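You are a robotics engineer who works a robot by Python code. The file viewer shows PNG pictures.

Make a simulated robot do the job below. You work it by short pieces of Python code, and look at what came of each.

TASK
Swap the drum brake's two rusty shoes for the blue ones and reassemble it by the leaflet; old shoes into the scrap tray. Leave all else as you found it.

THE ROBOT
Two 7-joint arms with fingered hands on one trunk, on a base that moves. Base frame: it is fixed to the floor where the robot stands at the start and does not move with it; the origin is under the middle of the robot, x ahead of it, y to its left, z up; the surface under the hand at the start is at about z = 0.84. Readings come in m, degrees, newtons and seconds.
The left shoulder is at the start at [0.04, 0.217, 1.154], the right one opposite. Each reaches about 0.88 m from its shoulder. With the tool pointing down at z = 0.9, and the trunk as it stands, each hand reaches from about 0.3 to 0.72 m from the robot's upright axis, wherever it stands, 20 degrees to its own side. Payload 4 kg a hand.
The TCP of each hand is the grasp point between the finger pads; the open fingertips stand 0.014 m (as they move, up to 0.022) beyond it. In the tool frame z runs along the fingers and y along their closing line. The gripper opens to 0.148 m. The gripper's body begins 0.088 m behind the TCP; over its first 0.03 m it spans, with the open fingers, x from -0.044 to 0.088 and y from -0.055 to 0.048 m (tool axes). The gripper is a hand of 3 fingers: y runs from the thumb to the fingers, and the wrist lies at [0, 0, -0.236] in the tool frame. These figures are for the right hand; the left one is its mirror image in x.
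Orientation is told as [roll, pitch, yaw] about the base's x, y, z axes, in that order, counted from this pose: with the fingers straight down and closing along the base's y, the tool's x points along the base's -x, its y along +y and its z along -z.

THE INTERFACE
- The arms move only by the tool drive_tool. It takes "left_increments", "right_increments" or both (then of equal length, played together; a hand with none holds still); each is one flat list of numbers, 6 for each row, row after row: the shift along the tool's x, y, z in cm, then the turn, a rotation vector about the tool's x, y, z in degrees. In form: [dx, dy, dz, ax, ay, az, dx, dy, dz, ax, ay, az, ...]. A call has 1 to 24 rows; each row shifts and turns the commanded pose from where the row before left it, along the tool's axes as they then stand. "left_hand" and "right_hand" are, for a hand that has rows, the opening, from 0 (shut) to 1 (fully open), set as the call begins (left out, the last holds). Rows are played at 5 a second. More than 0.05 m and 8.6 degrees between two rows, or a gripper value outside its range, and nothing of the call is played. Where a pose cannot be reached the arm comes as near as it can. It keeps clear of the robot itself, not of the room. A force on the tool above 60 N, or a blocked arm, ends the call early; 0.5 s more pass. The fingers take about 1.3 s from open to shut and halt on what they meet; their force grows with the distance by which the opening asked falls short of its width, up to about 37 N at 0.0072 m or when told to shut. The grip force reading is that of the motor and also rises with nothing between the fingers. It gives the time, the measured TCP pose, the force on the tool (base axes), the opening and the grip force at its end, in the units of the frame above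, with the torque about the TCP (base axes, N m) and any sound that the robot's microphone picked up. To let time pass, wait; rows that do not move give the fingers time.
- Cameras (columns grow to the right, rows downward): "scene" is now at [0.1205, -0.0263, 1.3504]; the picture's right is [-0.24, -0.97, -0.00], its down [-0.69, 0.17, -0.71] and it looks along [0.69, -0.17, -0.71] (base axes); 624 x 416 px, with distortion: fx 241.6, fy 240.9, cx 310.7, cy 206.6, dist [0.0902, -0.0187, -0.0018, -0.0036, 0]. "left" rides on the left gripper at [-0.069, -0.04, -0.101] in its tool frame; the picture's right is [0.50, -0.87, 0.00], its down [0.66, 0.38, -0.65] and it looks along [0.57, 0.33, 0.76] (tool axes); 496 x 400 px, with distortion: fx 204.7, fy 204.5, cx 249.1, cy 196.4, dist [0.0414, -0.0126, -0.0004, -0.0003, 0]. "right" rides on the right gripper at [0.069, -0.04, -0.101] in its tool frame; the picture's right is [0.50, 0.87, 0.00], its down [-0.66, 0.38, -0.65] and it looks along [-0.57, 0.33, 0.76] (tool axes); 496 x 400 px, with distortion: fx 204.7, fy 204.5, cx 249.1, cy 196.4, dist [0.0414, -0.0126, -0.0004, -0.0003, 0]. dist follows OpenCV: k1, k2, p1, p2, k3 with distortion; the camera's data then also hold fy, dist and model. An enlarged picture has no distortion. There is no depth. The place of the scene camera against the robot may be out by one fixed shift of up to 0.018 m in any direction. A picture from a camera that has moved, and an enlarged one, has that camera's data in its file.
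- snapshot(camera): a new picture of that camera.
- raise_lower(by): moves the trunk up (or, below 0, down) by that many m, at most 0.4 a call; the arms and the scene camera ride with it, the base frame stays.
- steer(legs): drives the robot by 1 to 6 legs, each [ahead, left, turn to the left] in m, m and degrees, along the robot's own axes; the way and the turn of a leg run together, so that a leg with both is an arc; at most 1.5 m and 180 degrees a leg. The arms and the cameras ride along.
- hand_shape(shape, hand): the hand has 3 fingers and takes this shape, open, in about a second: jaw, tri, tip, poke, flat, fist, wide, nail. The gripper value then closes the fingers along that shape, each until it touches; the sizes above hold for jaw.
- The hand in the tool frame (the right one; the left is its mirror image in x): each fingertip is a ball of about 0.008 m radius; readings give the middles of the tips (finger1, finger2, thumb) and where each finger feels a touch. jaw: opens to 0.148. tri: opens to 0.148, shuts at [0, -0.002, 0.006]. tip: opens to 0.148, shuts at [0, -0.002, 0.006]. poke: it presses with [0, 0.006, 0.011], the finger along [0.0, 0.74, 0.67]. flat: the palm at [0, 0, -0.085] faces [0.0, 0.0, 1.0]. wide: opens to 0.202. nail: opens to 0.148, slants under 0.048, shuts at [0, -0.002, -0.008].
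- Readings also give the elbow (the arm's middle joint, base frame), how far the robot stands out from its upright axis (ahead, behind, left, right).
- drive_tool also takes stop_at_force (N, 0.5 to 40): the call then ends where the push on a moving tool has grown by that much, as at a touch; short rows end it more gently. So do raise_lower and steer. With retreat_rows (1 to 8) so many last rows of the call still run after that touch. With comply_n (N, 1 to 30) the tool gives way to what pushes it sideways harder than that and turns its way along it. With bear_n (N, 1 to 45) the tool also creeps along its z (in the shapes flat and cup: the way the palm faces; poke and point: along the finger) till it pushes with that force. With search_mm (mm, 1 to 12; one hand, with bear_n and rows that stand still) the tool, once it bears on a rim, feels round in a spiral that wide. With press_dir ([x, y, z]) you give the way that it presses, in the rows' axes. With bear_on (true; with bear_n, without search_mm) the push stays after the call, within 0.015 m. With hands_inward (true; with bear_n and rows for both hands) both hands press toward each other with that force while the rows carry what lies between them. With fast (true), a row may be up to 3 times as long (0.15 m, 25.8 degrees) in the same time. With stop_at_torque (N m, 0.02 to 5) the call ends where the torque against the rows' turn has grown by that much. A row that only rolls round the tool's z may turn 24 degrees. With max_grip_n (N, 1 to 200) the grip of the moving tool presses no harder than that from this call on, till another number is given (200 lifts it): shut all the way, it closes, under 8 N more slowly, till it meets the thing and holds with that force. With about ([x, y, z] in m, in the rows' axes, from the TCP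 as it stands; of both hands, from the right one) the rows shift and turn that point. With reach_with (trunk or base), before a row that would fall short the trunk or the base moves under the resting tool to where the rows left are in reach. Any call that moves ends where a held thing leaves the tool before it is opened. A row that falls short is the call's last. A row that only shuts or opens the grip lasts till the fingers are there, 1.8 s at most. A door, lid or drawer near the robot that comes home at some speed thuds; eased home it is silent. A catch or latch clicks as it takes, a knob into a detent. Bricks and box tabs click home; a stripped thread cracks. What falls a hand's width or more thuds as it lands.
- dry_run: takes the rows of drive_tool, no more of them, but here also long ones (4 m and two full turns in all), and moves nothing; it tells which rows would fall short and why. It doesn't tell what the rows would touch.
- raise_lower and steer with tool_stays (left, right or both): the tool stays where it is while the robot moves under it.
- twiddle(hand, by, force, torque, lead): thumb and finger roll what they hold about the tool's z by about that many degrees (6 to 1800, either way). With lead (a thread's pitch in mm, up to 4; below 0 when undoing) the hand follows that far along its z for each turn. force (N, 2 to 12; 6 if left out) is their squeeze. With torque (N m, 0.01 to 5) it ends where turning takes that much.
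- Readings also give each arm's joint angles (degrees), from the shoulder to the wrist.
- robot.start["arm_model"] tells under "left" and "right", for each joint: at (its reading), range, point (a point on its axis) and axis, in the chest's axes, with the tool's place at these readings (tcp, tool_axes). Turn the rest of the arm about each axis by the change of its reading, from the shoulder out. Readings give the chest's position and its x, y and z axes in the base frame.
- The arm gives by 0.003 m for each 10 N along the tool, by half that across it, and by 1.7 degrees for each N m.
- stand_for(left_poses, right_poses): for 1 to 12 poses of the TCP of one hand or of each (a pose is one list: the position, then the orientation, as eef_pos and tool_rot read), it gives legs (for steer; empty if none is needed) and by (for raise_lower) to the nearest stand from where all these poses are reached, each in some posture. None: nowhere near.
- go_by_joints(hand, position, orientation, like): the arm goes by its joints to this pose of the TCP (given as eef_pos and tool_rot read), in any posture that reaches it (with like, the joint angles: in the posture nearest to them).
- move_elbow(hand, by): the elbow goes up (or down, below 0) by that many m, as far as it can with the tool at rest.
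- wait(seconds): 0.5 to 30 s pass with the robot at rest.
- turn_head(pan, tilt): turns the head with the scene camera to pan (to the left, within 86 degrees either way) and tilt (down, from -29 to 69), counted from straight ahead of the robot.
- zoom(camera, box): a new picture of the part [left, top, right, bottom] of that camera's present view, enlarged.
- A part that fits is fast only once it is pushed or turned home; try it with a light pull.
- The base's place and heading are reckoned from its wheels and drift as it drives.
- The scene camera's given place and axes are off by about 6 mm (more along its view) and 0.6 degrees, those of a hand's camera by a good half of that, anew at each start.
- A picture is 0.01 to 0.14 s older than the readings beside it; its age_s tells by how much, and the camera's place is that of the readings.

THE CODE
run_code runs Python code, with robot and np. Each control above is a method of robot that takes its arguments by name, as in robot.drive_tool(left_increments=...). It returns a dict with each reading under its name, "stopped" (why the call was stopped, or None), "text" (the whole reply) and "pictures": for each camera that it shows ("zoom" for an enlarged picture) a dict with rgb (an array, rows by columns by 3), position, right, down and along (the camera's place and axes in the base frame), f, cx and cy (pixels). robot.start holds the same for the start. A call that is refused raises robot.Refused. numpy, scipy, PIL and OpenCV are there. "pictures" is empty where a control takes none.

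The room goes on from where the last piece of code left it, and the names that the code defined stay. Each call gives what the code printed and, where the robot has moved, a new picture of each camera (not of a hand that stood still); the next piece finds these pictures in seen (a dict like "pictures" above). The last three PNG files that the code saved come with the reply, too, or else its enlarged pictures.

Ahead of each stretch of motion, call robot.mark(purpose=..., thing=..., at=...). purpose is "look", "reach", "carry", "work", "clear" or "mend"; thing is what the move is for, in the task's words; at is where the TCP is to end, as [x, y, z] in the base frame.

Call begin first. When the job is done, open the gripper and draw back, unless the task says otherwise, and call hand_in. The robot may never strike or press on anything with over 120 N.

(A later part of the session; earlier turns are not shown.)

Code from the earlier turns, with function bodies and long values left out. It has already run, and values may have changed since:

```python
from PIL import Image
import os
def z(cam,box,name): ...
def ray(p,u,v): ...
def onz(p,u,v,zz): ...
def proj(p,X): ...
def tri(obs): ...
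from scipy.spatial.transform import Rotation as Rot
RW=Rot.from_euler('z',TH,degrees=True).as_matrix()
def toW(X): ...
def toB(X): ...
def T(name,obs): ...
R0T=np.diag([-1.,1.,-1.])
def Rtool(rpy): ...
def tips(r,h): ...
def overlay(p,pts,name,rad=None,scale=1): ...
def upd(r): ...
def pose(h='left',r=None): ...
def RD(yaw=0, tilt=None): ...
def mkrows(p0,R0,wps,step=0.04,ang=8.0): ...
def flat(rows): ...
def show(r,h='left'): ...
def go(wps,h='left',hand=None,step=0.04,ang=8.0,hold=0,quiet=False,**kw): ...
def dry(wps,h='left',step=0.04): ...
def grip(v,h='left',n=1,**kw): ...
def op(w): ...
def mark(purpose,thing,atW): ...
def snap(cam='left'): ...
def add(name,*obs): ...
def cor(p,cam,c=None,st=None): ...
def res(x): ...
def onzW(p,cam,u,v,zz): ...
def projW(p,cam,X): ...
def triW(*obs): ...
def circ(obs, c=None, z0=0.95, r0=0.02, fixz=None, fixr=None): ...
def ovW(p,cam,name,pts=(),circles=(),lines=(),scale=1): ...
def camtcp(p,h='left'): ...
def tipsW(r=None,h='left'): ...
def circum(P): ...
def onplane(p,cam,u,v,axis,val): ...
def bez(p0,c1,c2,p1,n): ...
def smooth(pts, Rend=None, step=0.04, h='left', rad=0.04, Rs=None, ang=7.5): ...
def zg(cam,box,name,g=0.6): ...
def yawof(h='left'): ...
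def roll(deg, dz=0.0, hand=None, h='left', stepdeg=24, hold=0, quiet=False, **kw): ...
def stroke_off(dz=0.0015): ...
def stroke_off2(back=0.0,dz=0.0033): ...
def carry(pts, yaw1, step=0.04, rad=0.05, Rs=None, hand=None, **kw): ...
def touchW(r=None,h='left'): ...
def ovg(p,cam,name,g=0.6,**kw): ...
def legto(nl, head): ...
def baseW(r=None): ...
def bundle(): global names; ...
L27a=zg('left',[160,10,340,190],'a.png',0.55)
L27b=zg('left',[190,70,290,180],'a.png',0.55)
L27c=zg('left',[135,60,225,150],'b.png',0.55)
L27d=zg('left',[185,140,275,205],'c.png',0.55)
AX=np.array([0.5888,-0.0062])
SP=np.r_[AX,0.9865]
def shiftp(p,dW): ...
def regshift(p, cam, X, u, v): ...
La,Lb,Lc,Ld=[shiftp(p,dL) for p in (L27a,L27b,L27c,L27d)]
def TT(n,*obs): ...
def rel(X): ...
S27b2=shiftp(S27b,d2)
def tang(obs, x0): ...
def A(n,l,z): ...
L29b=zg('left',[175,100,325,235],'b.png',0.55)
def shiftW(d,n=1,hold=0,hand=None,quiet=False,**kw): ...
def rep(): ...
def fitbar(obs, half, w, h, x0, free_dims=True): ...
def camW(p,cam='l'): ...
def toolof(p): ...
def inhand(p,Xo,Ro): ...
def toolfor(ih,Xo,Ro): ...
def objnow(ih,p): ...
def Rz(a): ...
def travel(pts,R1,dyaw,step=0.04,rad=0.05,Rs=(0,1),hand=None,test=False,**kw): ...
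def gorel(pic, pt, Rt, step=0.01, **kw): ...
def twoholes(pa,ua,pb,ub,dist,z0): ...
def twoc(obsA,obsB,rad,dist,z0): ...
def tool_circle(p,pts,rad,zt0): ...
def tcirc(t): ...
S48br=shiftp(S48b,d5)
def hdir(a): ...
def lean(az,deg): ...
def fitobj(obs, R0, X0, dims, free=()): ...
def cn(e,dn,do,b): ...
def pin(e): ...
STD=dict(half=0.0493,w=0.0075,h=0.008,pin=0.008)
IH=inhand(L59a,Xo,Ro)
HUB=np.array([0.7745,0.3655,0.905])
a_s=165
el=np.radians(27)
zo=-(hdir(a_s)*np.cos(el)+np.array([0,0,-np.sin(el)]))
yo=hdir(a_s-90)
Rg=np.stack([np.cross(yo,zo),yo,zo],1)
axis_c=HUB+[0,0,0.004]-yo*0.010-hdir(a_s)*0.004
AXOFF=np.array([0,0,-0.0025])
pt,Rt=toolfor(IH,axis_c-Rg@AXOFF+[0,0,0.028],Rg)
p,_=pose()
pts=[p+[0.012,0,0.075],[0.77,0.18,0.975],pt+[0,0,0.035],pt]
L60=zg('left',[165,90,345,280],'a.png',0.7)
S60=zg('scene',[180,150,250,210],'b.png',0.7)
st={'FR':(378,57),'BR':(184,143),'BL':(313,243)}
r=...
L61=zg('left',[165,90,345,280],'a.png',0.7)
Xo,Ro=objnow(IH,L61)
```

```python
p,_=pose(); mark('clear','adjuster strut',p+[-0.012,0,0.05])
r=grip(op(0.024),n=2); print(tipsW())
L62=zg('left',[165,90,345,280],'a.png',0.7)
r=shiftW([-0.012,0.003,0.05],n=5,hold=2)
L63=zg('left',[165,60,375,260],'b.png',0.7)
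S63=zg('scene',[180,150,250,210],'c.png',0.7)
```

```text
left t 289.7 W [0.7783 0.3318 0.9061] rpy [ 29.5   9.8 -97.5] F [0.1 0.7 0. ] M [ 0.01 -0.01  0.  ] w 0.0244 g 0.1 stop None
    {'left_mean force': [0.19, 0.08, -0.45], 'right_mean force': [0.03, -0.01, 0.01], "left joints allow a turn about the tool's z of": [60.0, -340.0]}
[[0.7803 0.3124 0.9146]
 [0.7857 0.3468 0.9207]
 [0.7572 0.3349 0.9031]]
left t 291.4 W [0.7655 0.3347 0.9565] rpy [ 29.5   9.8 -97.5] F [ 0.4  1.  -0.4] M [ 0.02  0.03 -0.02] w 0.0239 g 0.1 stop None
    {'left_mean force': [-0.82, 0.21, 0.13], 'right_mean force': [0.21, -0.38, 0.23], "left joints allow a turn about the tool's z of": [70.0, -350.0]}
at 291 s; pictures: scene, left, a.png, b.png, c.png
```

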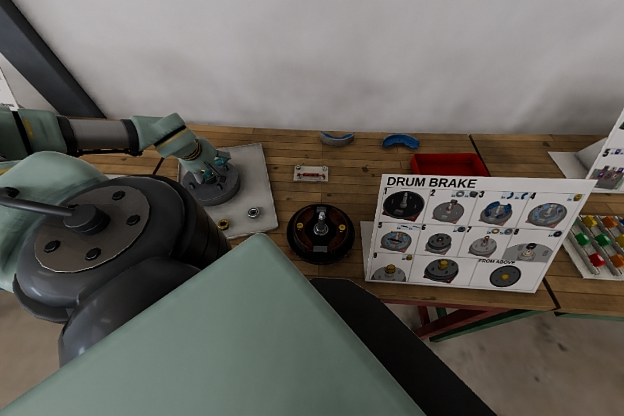

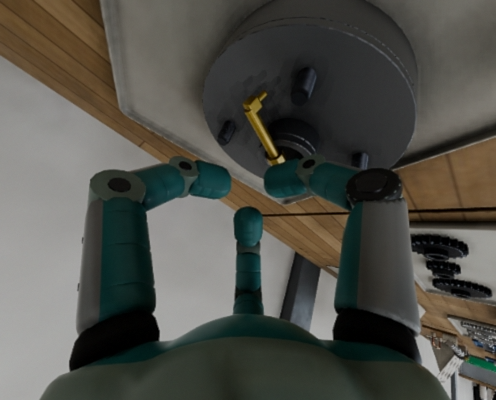

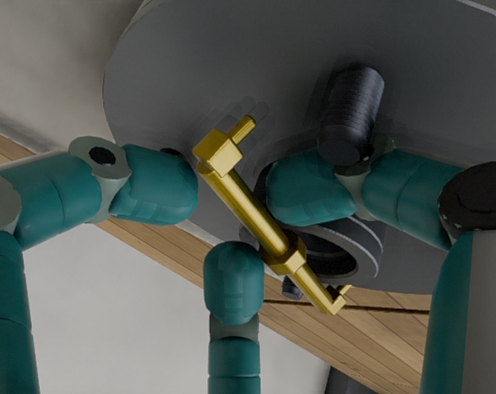

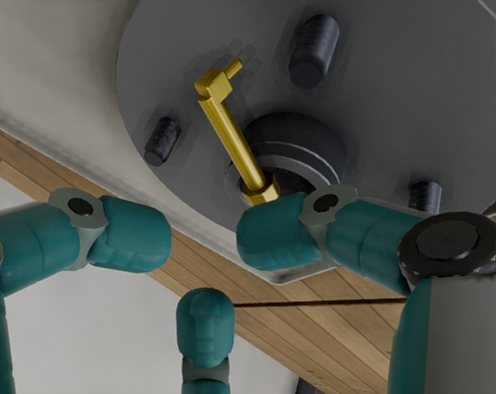

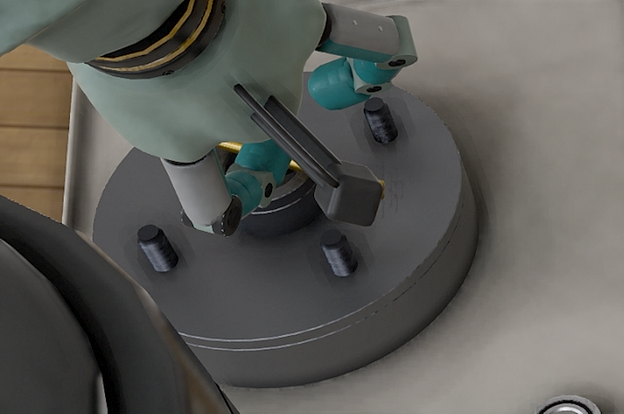

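```python
def up(p,box,name,cam='l',k=4,g=0.55,**kw):
    q=dict(p); q['rgb']=(255*(p['rgb']/255.)**g).astype(np.uint8); ovW(q,cam,'_t.png',scale=k,**kw)
    im=Image.open('_t.png').crop([k*b for b in box]); os.remove('_t.png'); im.save(name)
cl=A(-0.0005,0.058,0)[:2]
C=[(*AX,0.9215,0.074),(*AX,0.9215,0.078),(*AX,0.9215,0.082),(*cl,0.9225,0.0088),(*cl,0.9125,0.0088)]
up(Lc,[30,0,400,300],'a.png',k=3,circles=C)
up(L29b,[250,0,496,250],'b.png',k=3,circles=C) if False else None
up(Ld,[150,130,496,394],'b.png',k=3,circles=C+[(*A(0.0015,-0.0577,0)[:2],0.9225,0.0088),(*A(0.0015,-0.0577,0)[:2],0.9125,0.0088)])
S64=snap('scene'); S64a=zg('scene',[296,212,318,232],'c.png',0.55)
```

```text
at 291 s; pictures: a.png, b.png, c.png
```

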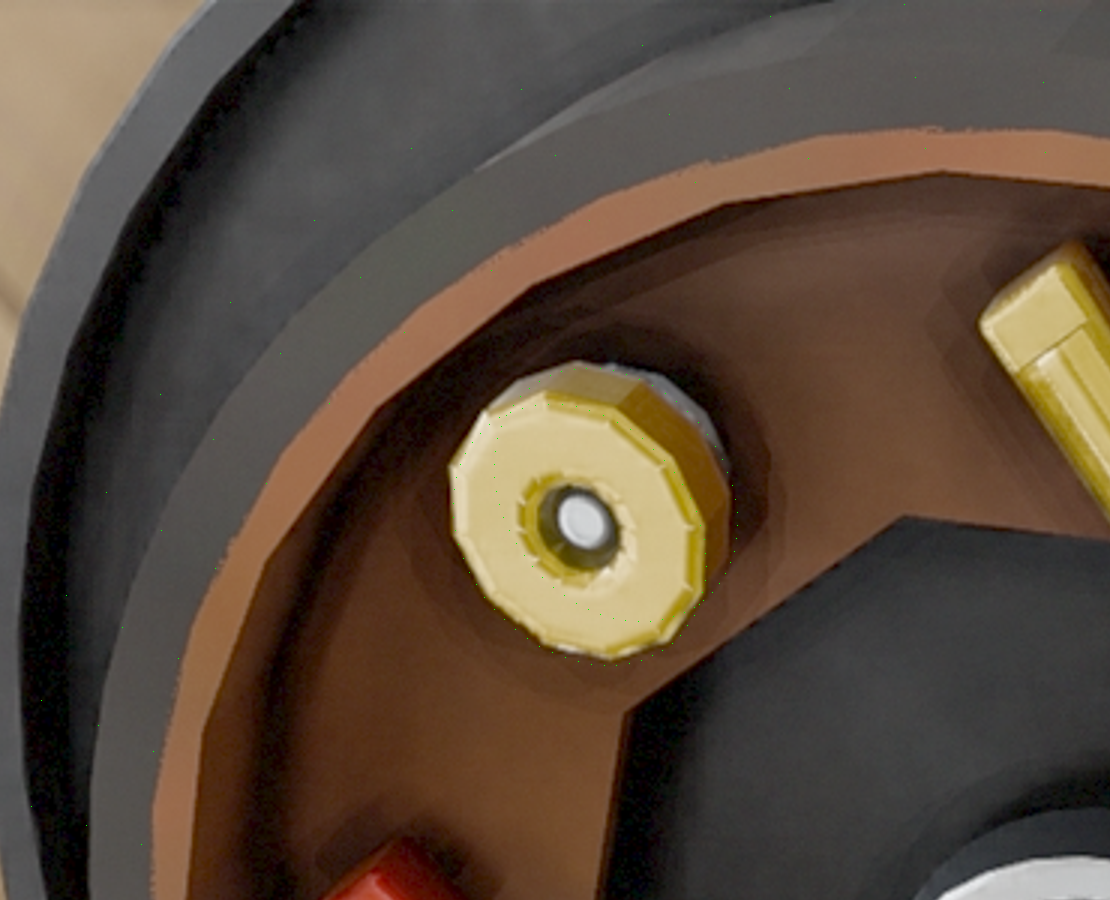

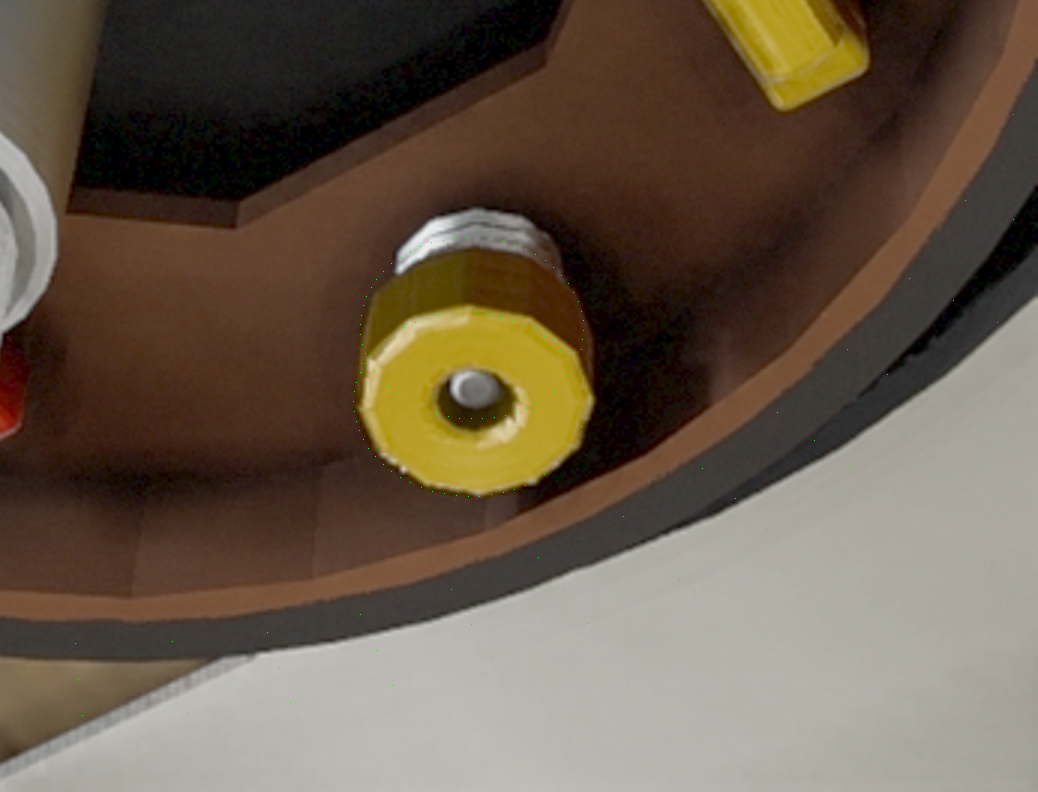

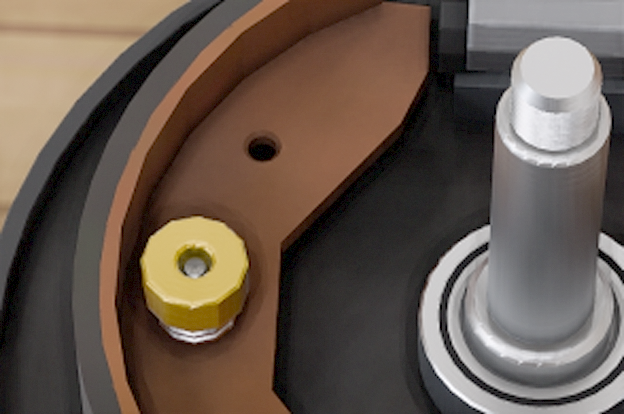

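```python
d6=regshift(S64a,'s',SP,556,67); S64r=shiftp(S64a,d6)
dL=regshift(L27d,'l',SP,99,257); La,Lb,Lc,Ld=[shiftp(p,dL) for p in (L27a,L27b,L27c,L27d)]
ptsLc=[(u/3+30,v/3) for u,v in [(377,410),(525,294),(725,205),(942,171),(267,562),(203,735)]]
ptsLd=[(u/3+150,v/3+130) for u,v in [(133,597),(313,578),(483,531),(640,458),(785,352)]]
ptsS=[(117,300),(122,230),(143,160),(183,95),(240,38)]
for zz in (0.916,0.919,0.922):
    print(zz,[np.round([np.linalg.norm(onzW(p,c,u,v,zz)[:2]-AX) for u,v in pts],4) for c,p,pts in (('l',Lc,ptsLc),('l',Ld,ptsLd),('s',S64r,ptsS))])
TT('cupL',('s',S64r,195,260),('l',Lc,578/3+30,527/3)); TT('cupR',('s',S48br,431,165),('l',Ld,477/3+150,402/3+130))
TT('rim far L inner top',('s',S27b2,146,122),('l',Lb,283,68)); TT('rim far L outer top',('s',S27b2,143,112),('l',Lb,289,58))
TT('web tip L',('s',S64r,431,8),('l',Lb,297,84)); TT('web corner',('s',S64r,281,247),('l',Lc,905/3+30,516/3))
print(circ([('l',Ld,[(u/3+150,v/3+130) for u,v in [(372,295),(420,257),(480,245),(540,262),(580,300)]])],c=A(0.0015,-0.0577,0)[:2],z0=0.913,fixr=0.0088))
```

```text
0.916 [array([0.0716, 0.0711, 0.071 , 0.071 , 0.072 , 0.0724]), array([0.075 , 0.0748, 0.0745, 0.0744, 0.074 ]), array([0.0717, 0.0727, 0.0737, 0.0742, 0.0744])]
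0.919 [array([0.0715, 0.0712, 0.0713, 0.0715, 0.0715, 0.0716]), array([0.0724, 0.0724, 0.0724, 0.0725, 0.0724]), array([0.0715, 0.0721, 0.0728, 0.073 , 0.0729])]
0.922 [array([0.0713, 0.0714, 0.0717, 0.072 , 0.0711, 0.0709]), array([0.0699, 0.07  , 0.0702, 0.0706, 0.0708]), array([0.0714, 0.0716, 0.0719, 0.0718, 0.0714])]
cupL [-0.0006  0.0583  0.9232] [0.1 0.1]
cupR [ 0.0016 -0.0579  0.9231] [0.3 0.3]
rim far L inner top [0.0651 0.0306 0.9194] [0.4 0.4]
rim far L outer top [0.0676 0.0315 0.9187] [0.2 0.2]
web tip L [0.0651 0.0222 0.9063] [0.2 0.2]
web corner [0.0139 0.0451 0.9049] [0.4 0.4]
{'z': np.float64(0.9151), 'r': 0.0088, 'c': array([ 0.5903, -0.0639]), 'rms': np.float64(0.14)}
at 291 s; pictures: none, as the robot has not moved
```

```python
CUPL=A(-0.0006,0.0583,0.9232); CUPR=A(0.0016,-0.0579,0.9231)
mark('reach','left hold-down cup',CUPL+[0,0,-0.002])
p,_=pose()
pts=[p+[-0.02,-0.02,0.03],CUPL+[0.01,0.06,0.06],CUPL+[0,0.003,0.045],CUPL+[0,0,0.022]]
print(travel(pts,RD(60),157,Rs=(0.0,0.72),test=True))
r=travel(pts,RD(60),157,Rs=(0.0,0.72),hand=op(0.028),step=0.03); rep()
L65=zg('left',[190,110,310,230],'a.png',0.55)
S65=zg('scene',[280,195,345,250],'b.png',0.55)
```

```text
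every row is in reach
left fingertips at the last pose, as now bent (base frame): [[0.57, -0.163, 0.952], [0.542, -0.184, 0.952], [0.574, -0.197, 0.952]]
left t 298.9 W [0.5888 0.053  0.9445] rpy [ 0.1 -0.  60. ] F [ 1.   0.3 -0.5] M [ 0.02 -0.01 -0.05] w 0.0271 g 0.1 stop None
    {"left joints allow a turn about the tool's z of": [230.0, -120.0]}
tips [[-0.0001, 0.0812, 0.9518], [-0.0188, 0.048, 0.9534], [0.0189, 0.0475, 0.9521]] touch []
at 299 s; pictures: scene, left, a.png, b.png
```

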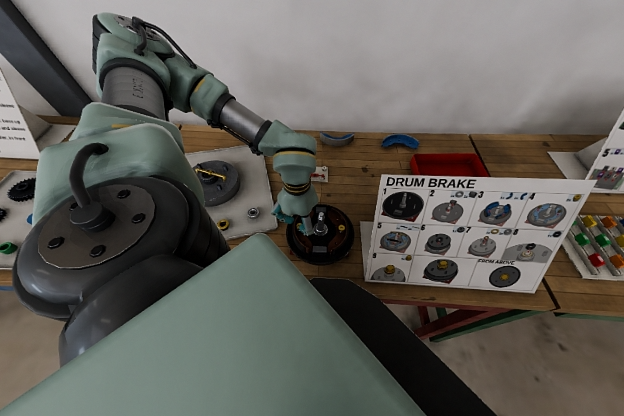

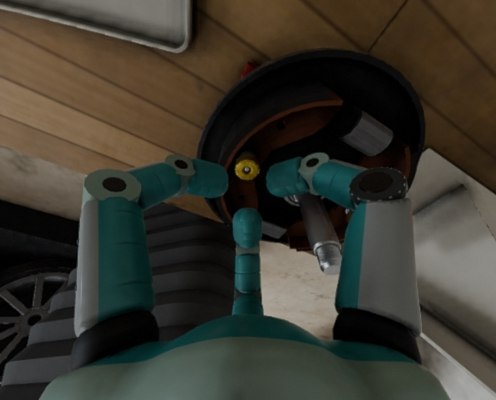

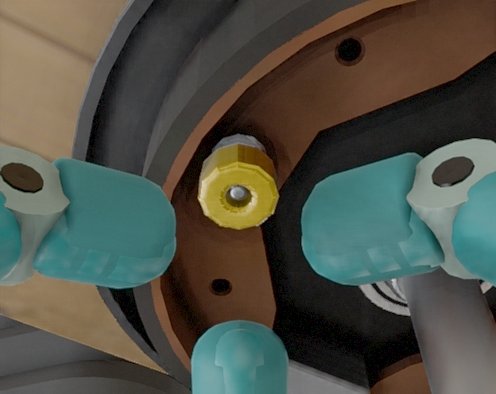

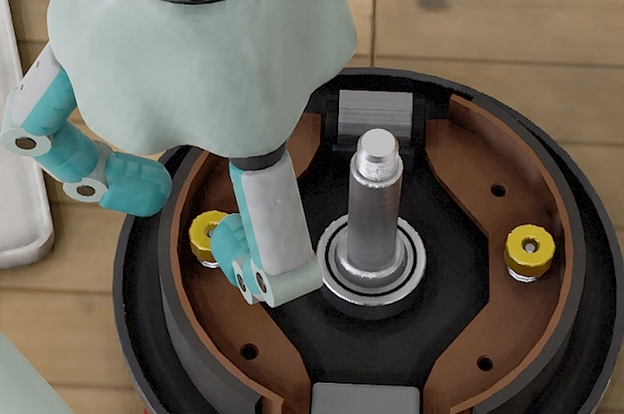

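```python
c=onzW(L65,'l',238,197,0.9232); print(rel(c),rel(toolof(L65)[0]))
r=gorel(L65,np.array([c[0],c[1],0.928]),RD(60),step=0.006)
r=shiftW([0,0,-0.011],n=7,stop_at_force=2); rep()
L66=zg('left',[190,130,310,250],'a.png',0.55)
r=shiftW([0,0,0.0004],n=1,hold=6,hand=0,max_grip_n=14); rep()
L67=zg('left',[190,130,310,250],'b.png',0.55)
S67=zg('scene',[290,205,330,240],'c.png',0.55)
```

```text
[0.002  0.0589 0.9232] [0.0005 0.0579 0.9434]
left t 299.8 W [0.5885 0.0524 0.9292] rpy [ 0.1 -0.  60. ] F [-0.5  0.4 -0.5] M [0.02 0.02 0.01] w 0.0271 g 0.1 stop None
    {"left joints allow a turn about the tool's z of": [240.0, -120.0]}
left t 301.9 W [0.5893 0.0529 0.9191] rpy [ 0.1 -0.  60. ] F [0.2 0.2 0.6] M [0.02 0.02 0.  ] w 0.0272 g 0.0 stop stopped in row 7 (left hand): the force on the tool changed by as much as was asked; the commanded pose now lies on the row's line, as far along as the tool got
    {'left_touch': [[-0.015, 0.0079, -0.0019], None, None], "left joints allow a turn about the tool's z of": [240.0, -120.0], 'stopped in row 7 (left hand)': "the force on the tool changed by as much as was asked; the commanded pose now lies on the row's line, as far along as the tool got"}
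tips [[0.0004, 0.0811, 0.9264], [-0.0183, 0.0479, 0.928], [0.0194, 0.0474, 0.9267]] touch [[0.0011, 0.076, 0.921]]
left t 304.1 W [0.5906 0.0529 0.9198] rpy [ 0.1  0.1 60. ] F [-1.7 -0.1  1.2] M [-0.04  0.02 -0.02] w 0.0108 g 14.0 stop None
    {'left_mean force': [-1.92, 0.46, 1.9], 'left_touch': [[-0.0069, 0.0045, -0.0014], [0.0079, 0.0065, -0.0013], [-0.0008, -0.0079, -0.0012]], 'right_mean force': [-0.1, -0.12, 0.06], "left joints allow a turn about the tool's z of": [240.0, -120.0]}
tips [[0.0007, 0.073, 0.9276], [-0.011, 0.0516, 0.9277], [0.0121, 0.0522, 0.9277]] touch [[0.0013, 0.0673, 0.9212], [-0.0078, 0.0555, 0.9211], [0.009, 0.0558, 0.921]]
at 304 s; pictures: scene, left, a.png, b.png, c.png
```

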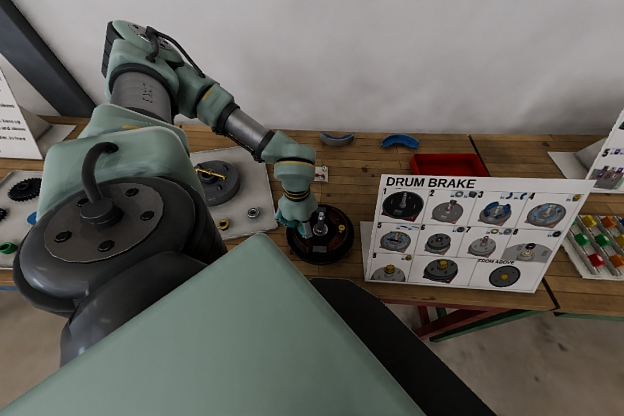

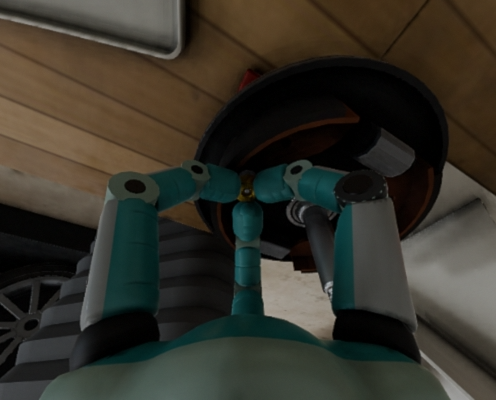

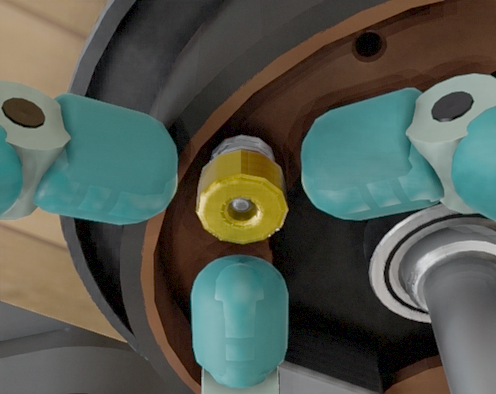

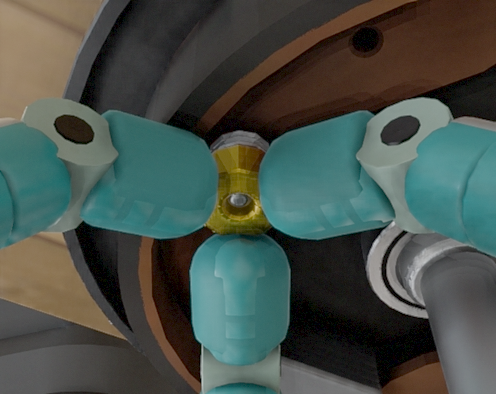

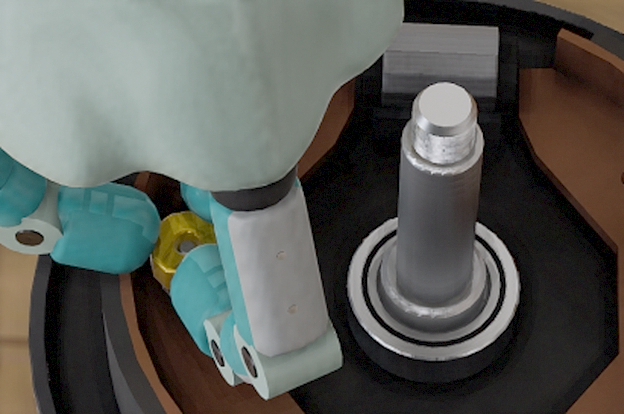

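```python
mark('work','left hold-down cup',CUPL+[0,0,0.02])
r=shiftW([-0.0006,0,0.003],n=3,hold=2); rep()
L68=zg('left',[190,130,310,250],'a.png',0.55)
```

```text
left t 305.2 W [0.5883 0.052  0.9208] rpy [ 0.1 -0.  60. ] F [-1.5 -0.8 -6.7] M [-0.02  0.04  0.  ] w 0.0098 g 14.4 stop None
    {'left_mean force': [-1.62, -0.47, -7.08], 'left_touch': [[-0.007, 0.0042, -0.0012], [0.0075, 0.0048, 0.0005], [-0.0002, -0.0092, -0.0001]], 'right_mean force': [-0.43, 0.29, -0.61], "left joints allow a turn about the tool's z of": [240.0, -120.0]}
tips [[-0.0016, 0.0721, 0.9286], [-0.0129, 0.0509, 0.9275], [0.0106, 0.0507, 0.9294]] touch [[-0.0006, 0.0664, 0.922], [-0.0084, 0.0541, 0.9203], [0.0076, 0.0538, 0.9209]]
at 305 s; pictures: scene, a.png
```

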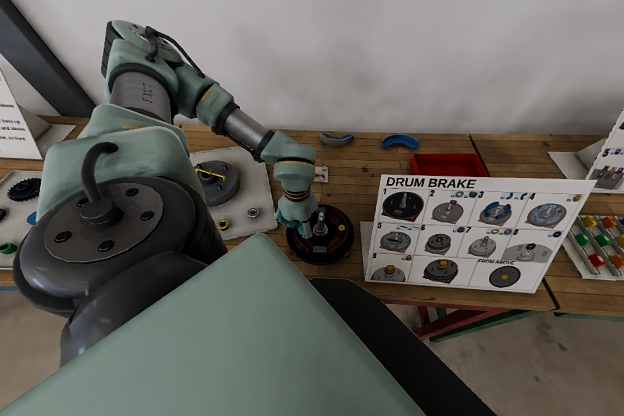

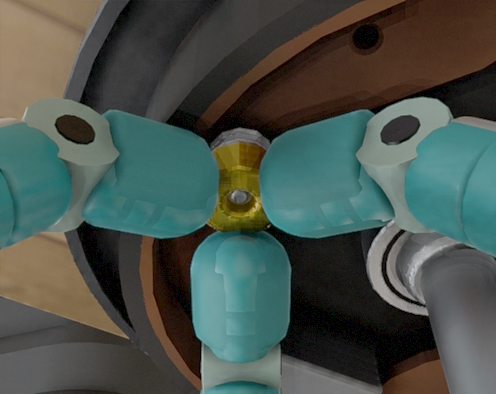

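```python
r=grip(0,n=3,max_grip_n=24); rep()
r=shiftW([0,0,0.003],n=3,hold=2); rep()
L69=zg('left',[190,130,310,250],'a.png',0.55)
```

```text
left t 305.9 W [0.5885 0.052  0.9208] rpy [ 0.1  0.1 60. ] F [-1.4 -1.3 -7.1] M [-0.04 -0.01 -0.01] w 0.0093 g 23.9 stop None
    {'left_mean force': [-1.42, -0.97, -7.37], 'left_touch': [[-0.0065, 0.0053, -0.0014], [0.0084, 0.0067, 0.0007], [-0.0016, -0.0082, 0.0006]], 'right_mean force': [-0.1, -0.4, -0.04], "left joints allow a turn about the tool's z of": [240.0, -120.0]}
tips [[-0.0013, 0.0721, 0.9286], [-0.0127, 0.0509, 0.9275], [0.0116, 0.0521, 0.9297]] touch [[-0.0016, 0.0665, 0.9222], [-0.0103, 0.0543, 0.9201], [0.0076, 0.0555, 0.9202]]
left t 307.0 W [0.5885 0.052  0.9211] rpy [ 0.1  0.  59.9] F [ -0.7  -3.9 -13.4] M [-0.02  0.01 -0.05] w 0.0087 g 24.0 stop None
    {'left_mean force': [-1.77, -2.31, -13.61], 'left_touch': [[-0.0066, 0.006, 0.0006], [0.0083, 0.0056, 0.0002], [-0.0008, -0.0081, -0.0001]], 'right_mean force': [0.23, -0.43, 0.17], "left joints allow a turn about the tool's z of": [240.0, -120.0]}
tips [[0.0001, 0.0721, 0.928], [-0.0127, 0.0509, 0.9278], [0.0114, 0.0518, 0.928]] touch [[-0.0021, 0.0669, 0.9205], [-0.0093, 0.0538, 0.9209], [0.0072, 0.0548, 0.9212]]
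at 307 s; pictures: scene, a.png
```

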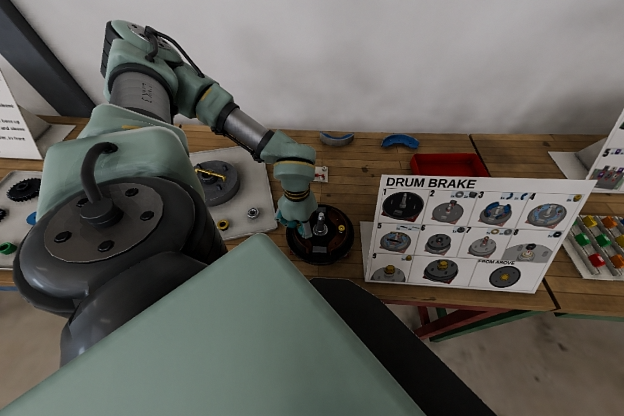

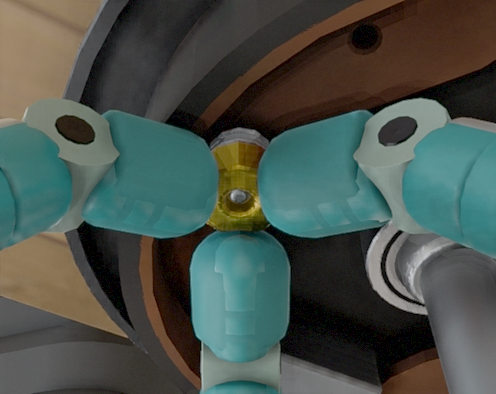

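```python
r=shiftW([0,-0.0005,-0.0045],n=2,hold=2); rep()
L70=zg('left',[205,150,291,225],'a.png',0.55)
r=roll(-28,stepdeg=4,hold=2,stop_at_torque=0.25); rep()
L71=zg('left',[205,150,291,225],'b.png',0.55)
S71=zg('scene',[290,205,330,240],'c.png',0.55)
```

```text
left t 308.1 W [0.5885 0.052  0.9209] rpy [ 0.1 -0.  60. ] F [ 0.8 -1.8 -0.7] M [-0.03  0.01 -0.01] w 0.0089 g 17.0 stop None
    {'left_mean force': [-0.28, -1.22, -1.13], 'left_touch': [[-0.0063, 0.0046, 0.001], [0.0082, 0.0062, 0.0003], [-0.002, -0.009, -0.0002]], 'right_mean force': [0.12, -0.45, 0.37], "left joints allow a turn about the tool's z of": [240.0, -120.0]}
tips [[-0.0005, 0.0721, 0.9288], [-0.0128, 0.0508, 0.9276], [0.0102, 0.052, 0.9293]] touch [[-0.0012, 0.0659, 0.9199], [-0.0098, 0.0542, 0.9206], [0.0084, 0.0554, 0.9211]]
left t 310.0 W [0.5884 0.0515 0.9211] rpy [-0.1  0.  88.2] F [ 1.3 -2.3  0.3] M [-0.03 -0.   -0.05] w 0.009 g 23.9 stop None
    {'left_mean force': [0.07, -2.98, -0.01], 'left_touch': [[-0.0081, 0.0046, -0.0015], [0.0069, 0.0038, 0.0], [-0.0004, -0.0076, -0.0001]], 'right_mean force': [0.02, -0.14, 0.05], "left joints allow a turn about the tool's z of": [260.0, -90.0]}
tips [[-0.0066, 0.0703, 0.9287], [-0.0097, 0.0462, 0.9281], [0.0118, 0.0572, 0.9295]] touch [[-0.0047, 0.066, 0.9226], [-0.0044, 0.051, 0.9211], [0.0072, 0.0579, 0.9212]]
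at 310 s; pictures: scene, left, a.png, b.png, c.png
```

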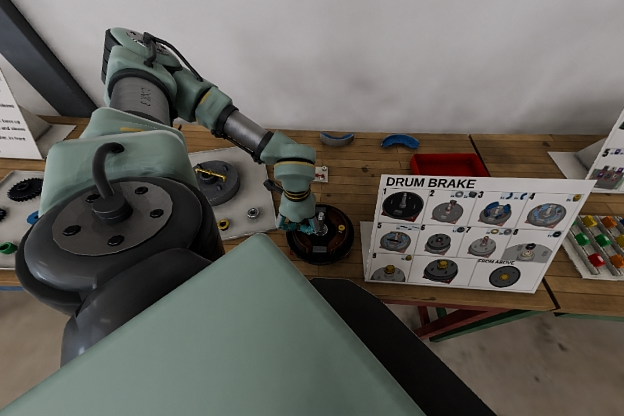

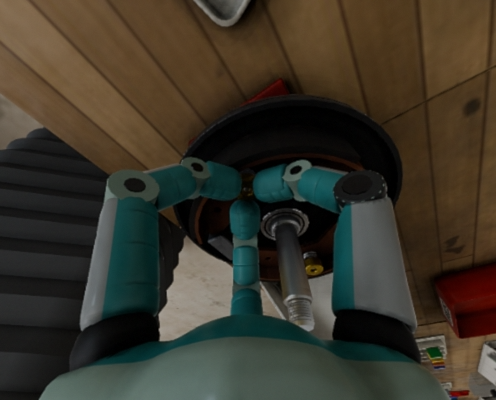

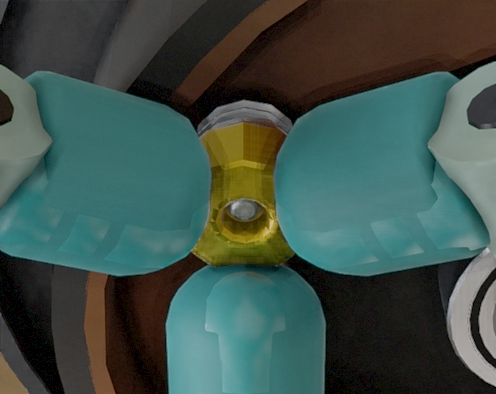

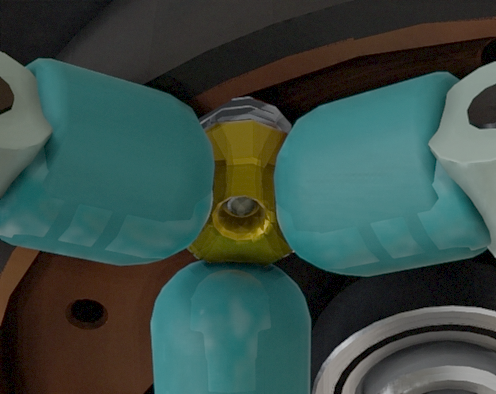

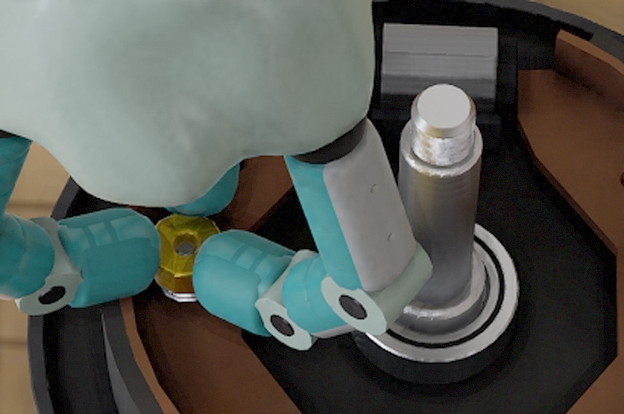

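```python
for i in range(4):
    r=roll(14,stepdeg=4,hold=2,stop_at_torque=0.12)
    zg('left',[225,160,271,205],'abc'[max(0,i-1)]+'.png',0.55)
    if r['stopped']: break
rep()
```

```text
left t 311.4 W [0.589  0.0534 0.9216] rpy [ 0.2 -0.1 74.3] F [1.7 2.6 1.4] M [-0.1   0.03  0.07] w 0.0096 g 23.9 stop None
    {'left_mean force': [2.16, 1.02, -0.02], 'left_touch': [[-0.006, 0.005, -0.0011], [0.0089, 0.0051, -0.0008], [0.0021, -0.0091, -0.0006]], 'right_mean force': [-0.41, 0.04, 0.16], "left joints allow a turn about the tool's z of": [250.0, -100.0]}
left t 312.6 W [0.5895 0.0531 0.9214] rpy [ 0.1  0.2 60.4] F [ 3.4  3.4 -0.2] M [-0.12  0.03  0.1 ] w 0.0096 g 23.7 stop None
    {'left_mean force': [4.11, 1.98, -0.91], 'left_touch': [[-0.0061, 0.006, -0.001], [0.0085, 0.0045, 0.0], [0.0021, -0.0088, -0.001]], 'right_mean force': [-0.04, -0.09, -0.25], "left joints allow a turn about the tool's z of": [240.0, -120.0]}
left t 314.1 W [0.59   0.0529 0.9206] rpy [-0.2  0.2 46.5] F [ 1.1  1.3 -1.3] M [-0.    0.05  0.21] w 0.0095 g 24.1 stop None
    {'left_mean force': [3.16, -0.34, -1.22], 'left_touch': [[-0.0063, 0.0039, -0.0011], [0.0098, 0.0046, -0.0012], [0.0024, -0.0081, -0.0016]], 'right_mean force': [-0.02, 0.02, -0.4], "left joints allow a turn about the tool's z of": [220.0, -130.0]}
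left t 315.6 W [0.5892 0.0524 0.9218] rpy [ 0.   0.  32.7] F [3.8 0.8 0.8] M [-0.07  0.    0.34] w 0.0095 g 24.1 stop None
    {'left_mean force': [3.04, 0.2, 1.02], 'left_touch': [[-0.0069, 0.005, -0.0004], [0.0081, 0.0052, -0.0006], [0.0013, -0.0092, -0.0015]], 'right_mean force': [0.01, 0.07, 0.06], "left joints allow a turn about the tool's z of": [210.0, -150.0]}
tips [[0.0033, 0.0723, 0.9296], [-0.0136, 0.0546, 0.9286], [0.0069, 0.0483, 0.9302]] touch [[0.0035, 0.0665, 0.9222], [-0.0093, 0.0586, 0.9224], [0.0042, 0.0501, 0.9233]]
at 316 s; pictures: scene, left, a.png, b.png, c.png
```

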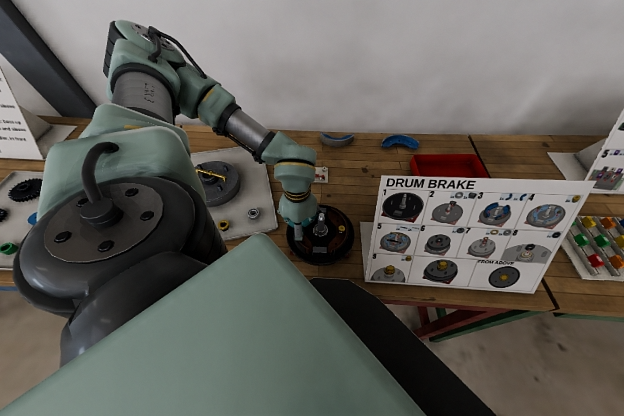

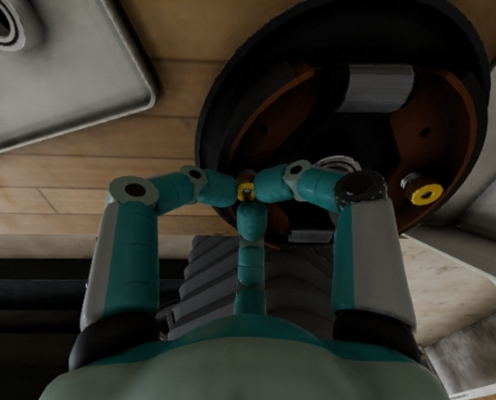

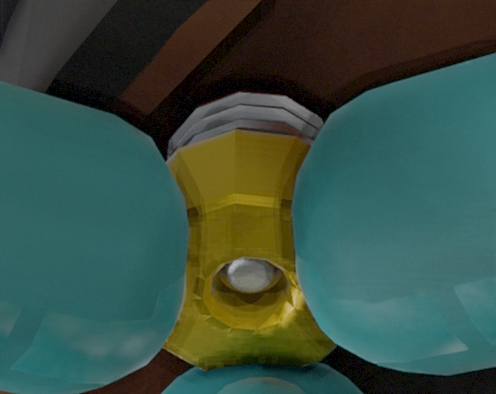

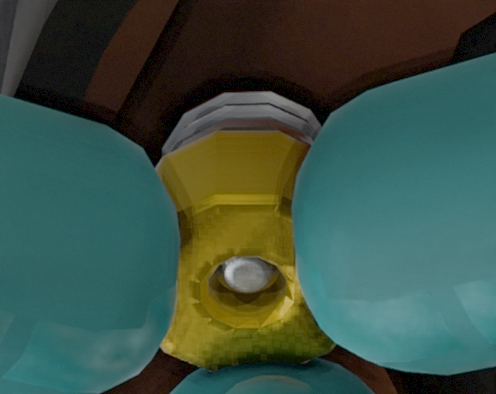

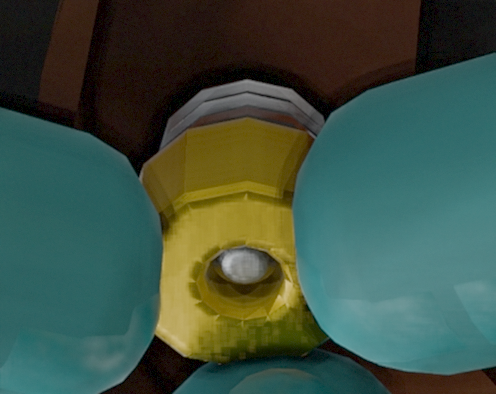

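```python
r=roll(-30,stepdeg=8,hold=1); zg('left',[225,160,271,205],'a.png',0.55)
r=roll(-15,stepdeg=8,hold=1); zg('left',[225,160,271,205],'b.png',0.55)
r=roll(-15,stepdeg=8,hold=1); zg('left',[225,160,271,205],'c.png',0.55); rep()
```

```text
left t 317.2 W [0.5872 0.0496 0.9231] rpy [ 0.   0.1 61.6] F [-3.8 -5.2 -1.5] M [ 0.02  0.01 -0.1 ] w 0.0087 g 23.5 stop None
    {'left_touch': [[-0.0108, 0.0046, -0.0003], [0.004, 0.0047, 0.0004], [-0.0037, -0.0091, -0.0002]], "left joints allow a turn about the tool's z of": [240.0, -120.0]}
left t 318.2 W [0.5875 0.0498 0.9235] rpy [ 0.1  0.2 76.9] F [-1.5 -4.1 -0.4] M [-0.05 -0.06 -0.07] w 0.0089 g 23.9 stop None
    {'left_touch': [[-0.0097, 0.0039, 0.0001], [0.0054, 0.0043, 0.0004], [-0.0015, -0.0099, 0.0003]], "left joints allow a turn about the tool's z of": [250.0, -100.0]}
left t 319.1 W [0.5868 0.0498 0.9225] rpy [ 0.1 -0.1 92.1] F [-1.5 -1.9  1.8] M [-0.13 -0.08 -0.04] w 0.0091 g 24.7 stop None
    {'left_touch': [[-0.008, 0.0048, -0.0002], [0.0075, 0.0033, 0.0004], [-0.0002, -0.0099, 0.0003]], "left joints allow a turn about the tool's z of": [270.0, -90.0]}
tips [[-0.0077, 0.0673, 0.9307], [-0.0113, 0.0469, 0.9294], [0.0131, 0.0563, 0.9287]] touch [[-0.0071, 0.0638, 0.9227], [-0.005, 0.0483, 0.9221], [0.0079, 0.0565, 0.9222]]
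at 319 s; pictures: scene, left, a.png, b.png, c.png
```

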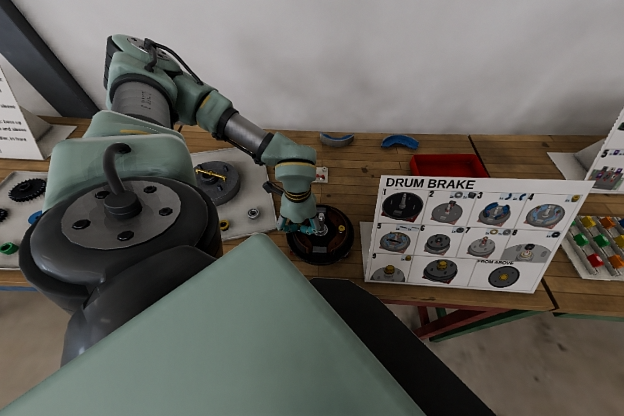

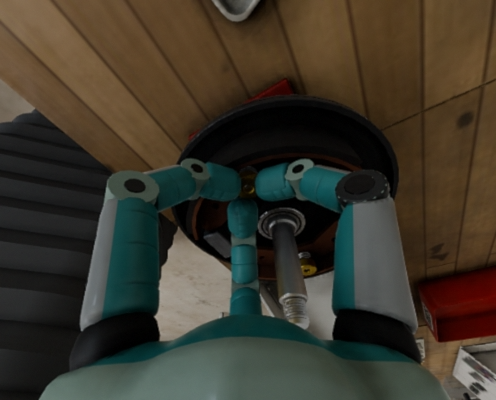

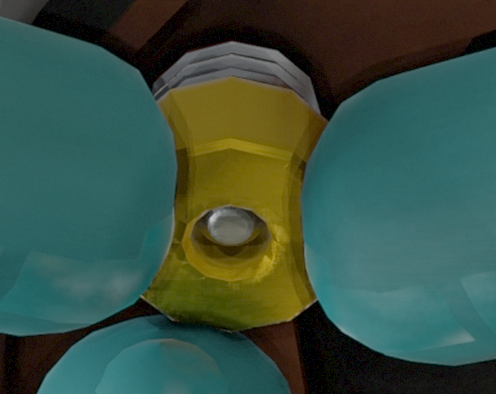

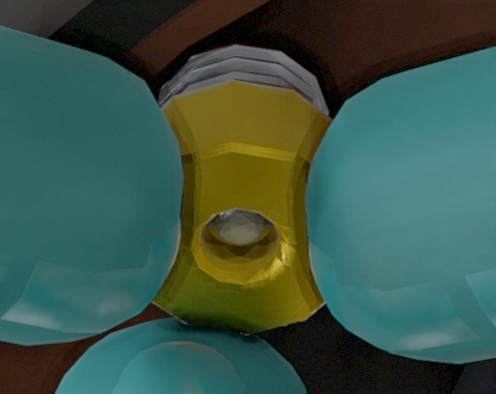

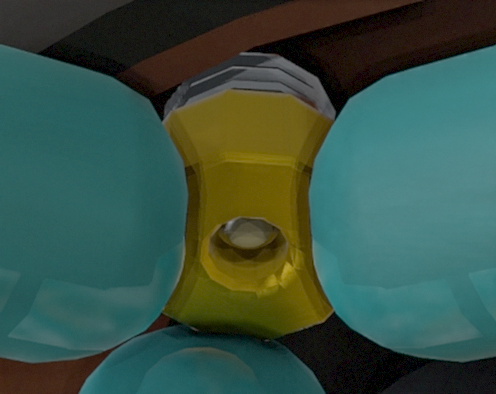

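```python
def recentre(c,zz):
    p,_=pose(); return np.array([c[0]-p[0],c[1]-p[1],zz-p[2]])
def rollW(deg,d=(0,0,0),hand=None,stepdeg=20,hold=0,quiet=False,**kw):
    # roll about the tool's z while shifting by d (bench axes); the shift goes into a first small row
    p,R=pose(); d=np.array(d,float); rows=[]
    first=np.sign(deg)*min(abs(deg),8.0)
    rows.append(list(R.T@np.array([d[0],d[1],0])*100)+[0,0,first]); rest=deg-first
    n=max(1,int(np.ceil(abs(rest)/stepdeg)))
    rows+=[[0,0,-100*d[2]/n,0,0,rest/n]]*n+[[0]*6]*hold
    a={'left_increments':flat(rows)}
    if hand is not None: a['left_hand']=float(hand)
    out=upd(robot.drive_tool(**a,**kw))
    if not quiet: show(out)
    return out
r=grip(op(0.026),n=1); rep()
L72=zg('left',[215,150,281,215],'a.png',0.55)
print(circum(tipsW()),rel(toolof(L72)[0]))
```

```text
left t 320.2 W [0.5868 0.0524 0.9216] rpy [ 0.1 -0.2 92.1] F [-0.2  0.3  0.9] M [0.01 0.03 0.  ] w 0.0244 g 0.0 stop None
    {'left_mean force': [-0.85, -0.29, 0.87], 'right_mean force': [-0.03, -0.12, -0.08], "left joints allow a turn about the tool's z of": [270.0, -90.0]}
tips [[-0.0126, 0.0764, 0.9294], [-0.012, 0.0398, 0.929], [0.0192, 0.0592, 0.9299]] touch []
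(array([0.587 , 0.0521]), np.float64(0.021040384773672795)) [-0.0017  0.058   0.9211]
at 320 s; pictures: scene, left, a.png
```

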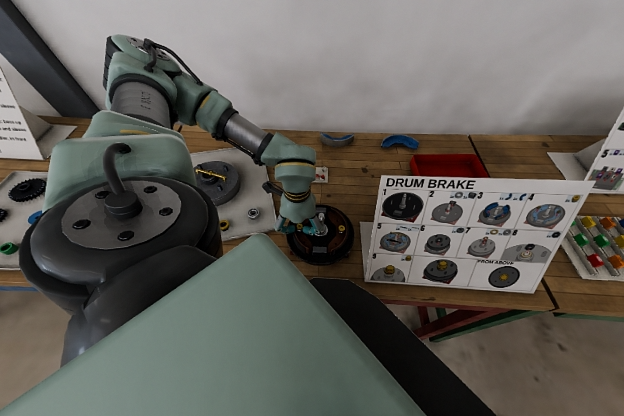

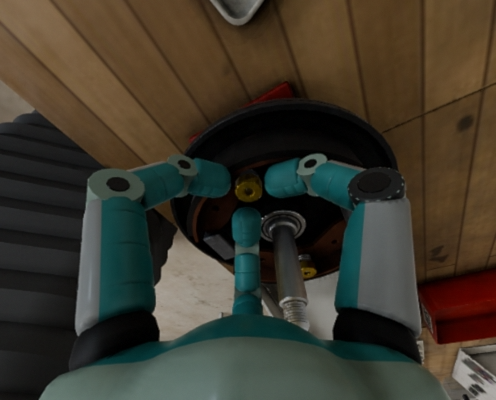

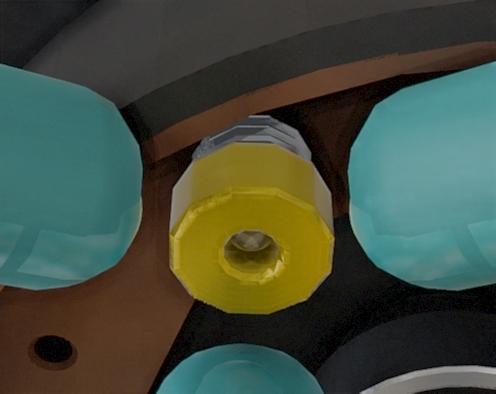

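```python
print(circ([('l',L72,[(170,250),(335,248),(251,186),(251,314)])],z0=0.923,fixr=0.0088), circ([('l',L66,[(196,208),(289,208),(242,174),(242,243)])],z0=0.923,fixr=0.0088))
CL=np.array([0.5886,0.0526])
def cupstroke(c,y0,y1,zz=0.9208,pull=0.002,g=14):
    # wind back to y0 open, pinch, turn to y1 with a light pull
    rollW(yawof()-y0,recentre(c,zz),hand=op(0.026),hold=1,quiet=True)
    r=upd(robot.drive_tool(left_increments=[0]*6,left_hand=0.0,max_grip_n=g))
    r=rollW(y0-y1,[0,0,pull],stepdeg=16,hold=2,quiet=True)
    print('z',r['left_eef_pos'][2],'F',np.round(RW.T@r['left_mean force'],1),'Mz',r['left_moment'][2],'w',r['left_width'],r.get('heard'),r['stopped'])
    return r
r=cupstroke(CL,27,93)
zg('left',[225,160,271,205],'a.png',0.55); rep()
```

```text
{'z': np.float64(0.9241), 'r': 0.0088, 'c': array([0.5883, 0.0516]), 'rms': np.float64(0.01)} {'z': np.float64(0.9256), 'r': 0.0088, 'c': array([0.5919, 0.0533]), 'rms': np.float64(0.16)}
z 0.9222 F [-3.9  1.9  0.9] Mz -0.05 w 0.0106 None None
tips [[-0.0071, 0.0692, 0.9303], [-0.0069, 0.0451, 0.9303], [0.0127, 0.0588, 0.9303]] touch [[-0.0061, 0.0639, 0.9227], [-0.005, 0.0495, 0.9222], [0.0075, 0.0575, 0.9232]]
at 325 s; pictures: scene, left, a.png
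```

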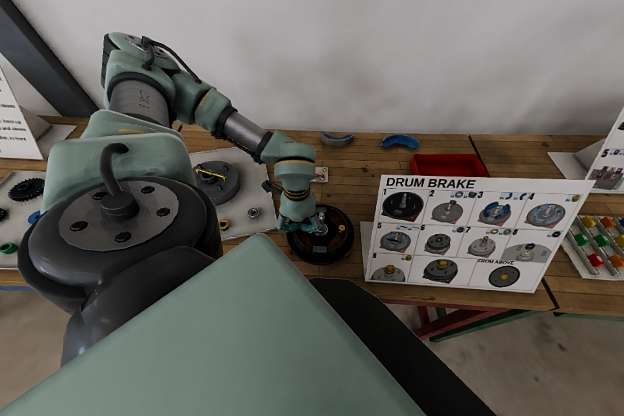

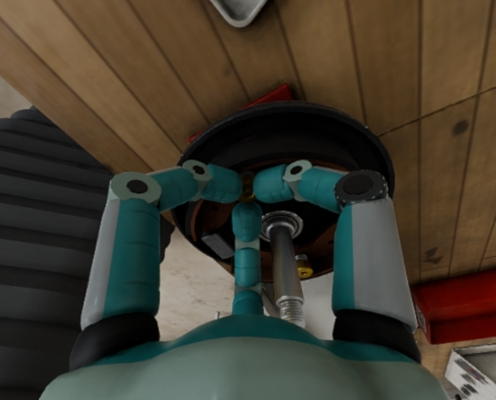

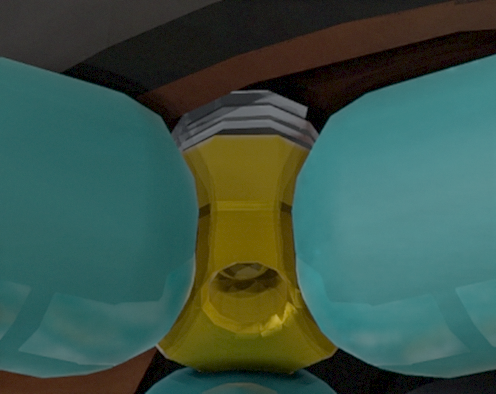

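```python
r=shiftW([-0.001,0.0005,0.003],n=3,hold=2); rep()
zg('left',[225,160,271,205],'a.png',0.55)
```

```text
left t 325.9 W [0.5901 0.054  0.9245] rpy [ 0.2  0.1 93.1] F [-1.9  0.7 -0.2] M [0.02 0.04 0.02] w 0.0102 g 14.1 stop None
    {'left_mean force': [-2.03, 1.82, -0.48], 'left_touch': [[-0.0045, 0.0054, -0.0013], [0.0103, 0.0051, -0.0001], [0.0014, -0.0085, -0.0007]], 'right_mean force': [-0.07, -0.1, 0.1], "left joints allow a turn about the tool's z of": [270.0, -90.0]}
tips [[-0.0052, 0.0703, 0.933], [-0.006, 0.0455, 0.9316], [0.014, 0.0603, 0.9326]] touch [[-0.0043, 0.0644, 0.9258], [-0.0032, 0.0496, 0.9246], [0.0099, 0.0592, 0.9252]]
at 326 s; pictures: scene, a.png
```

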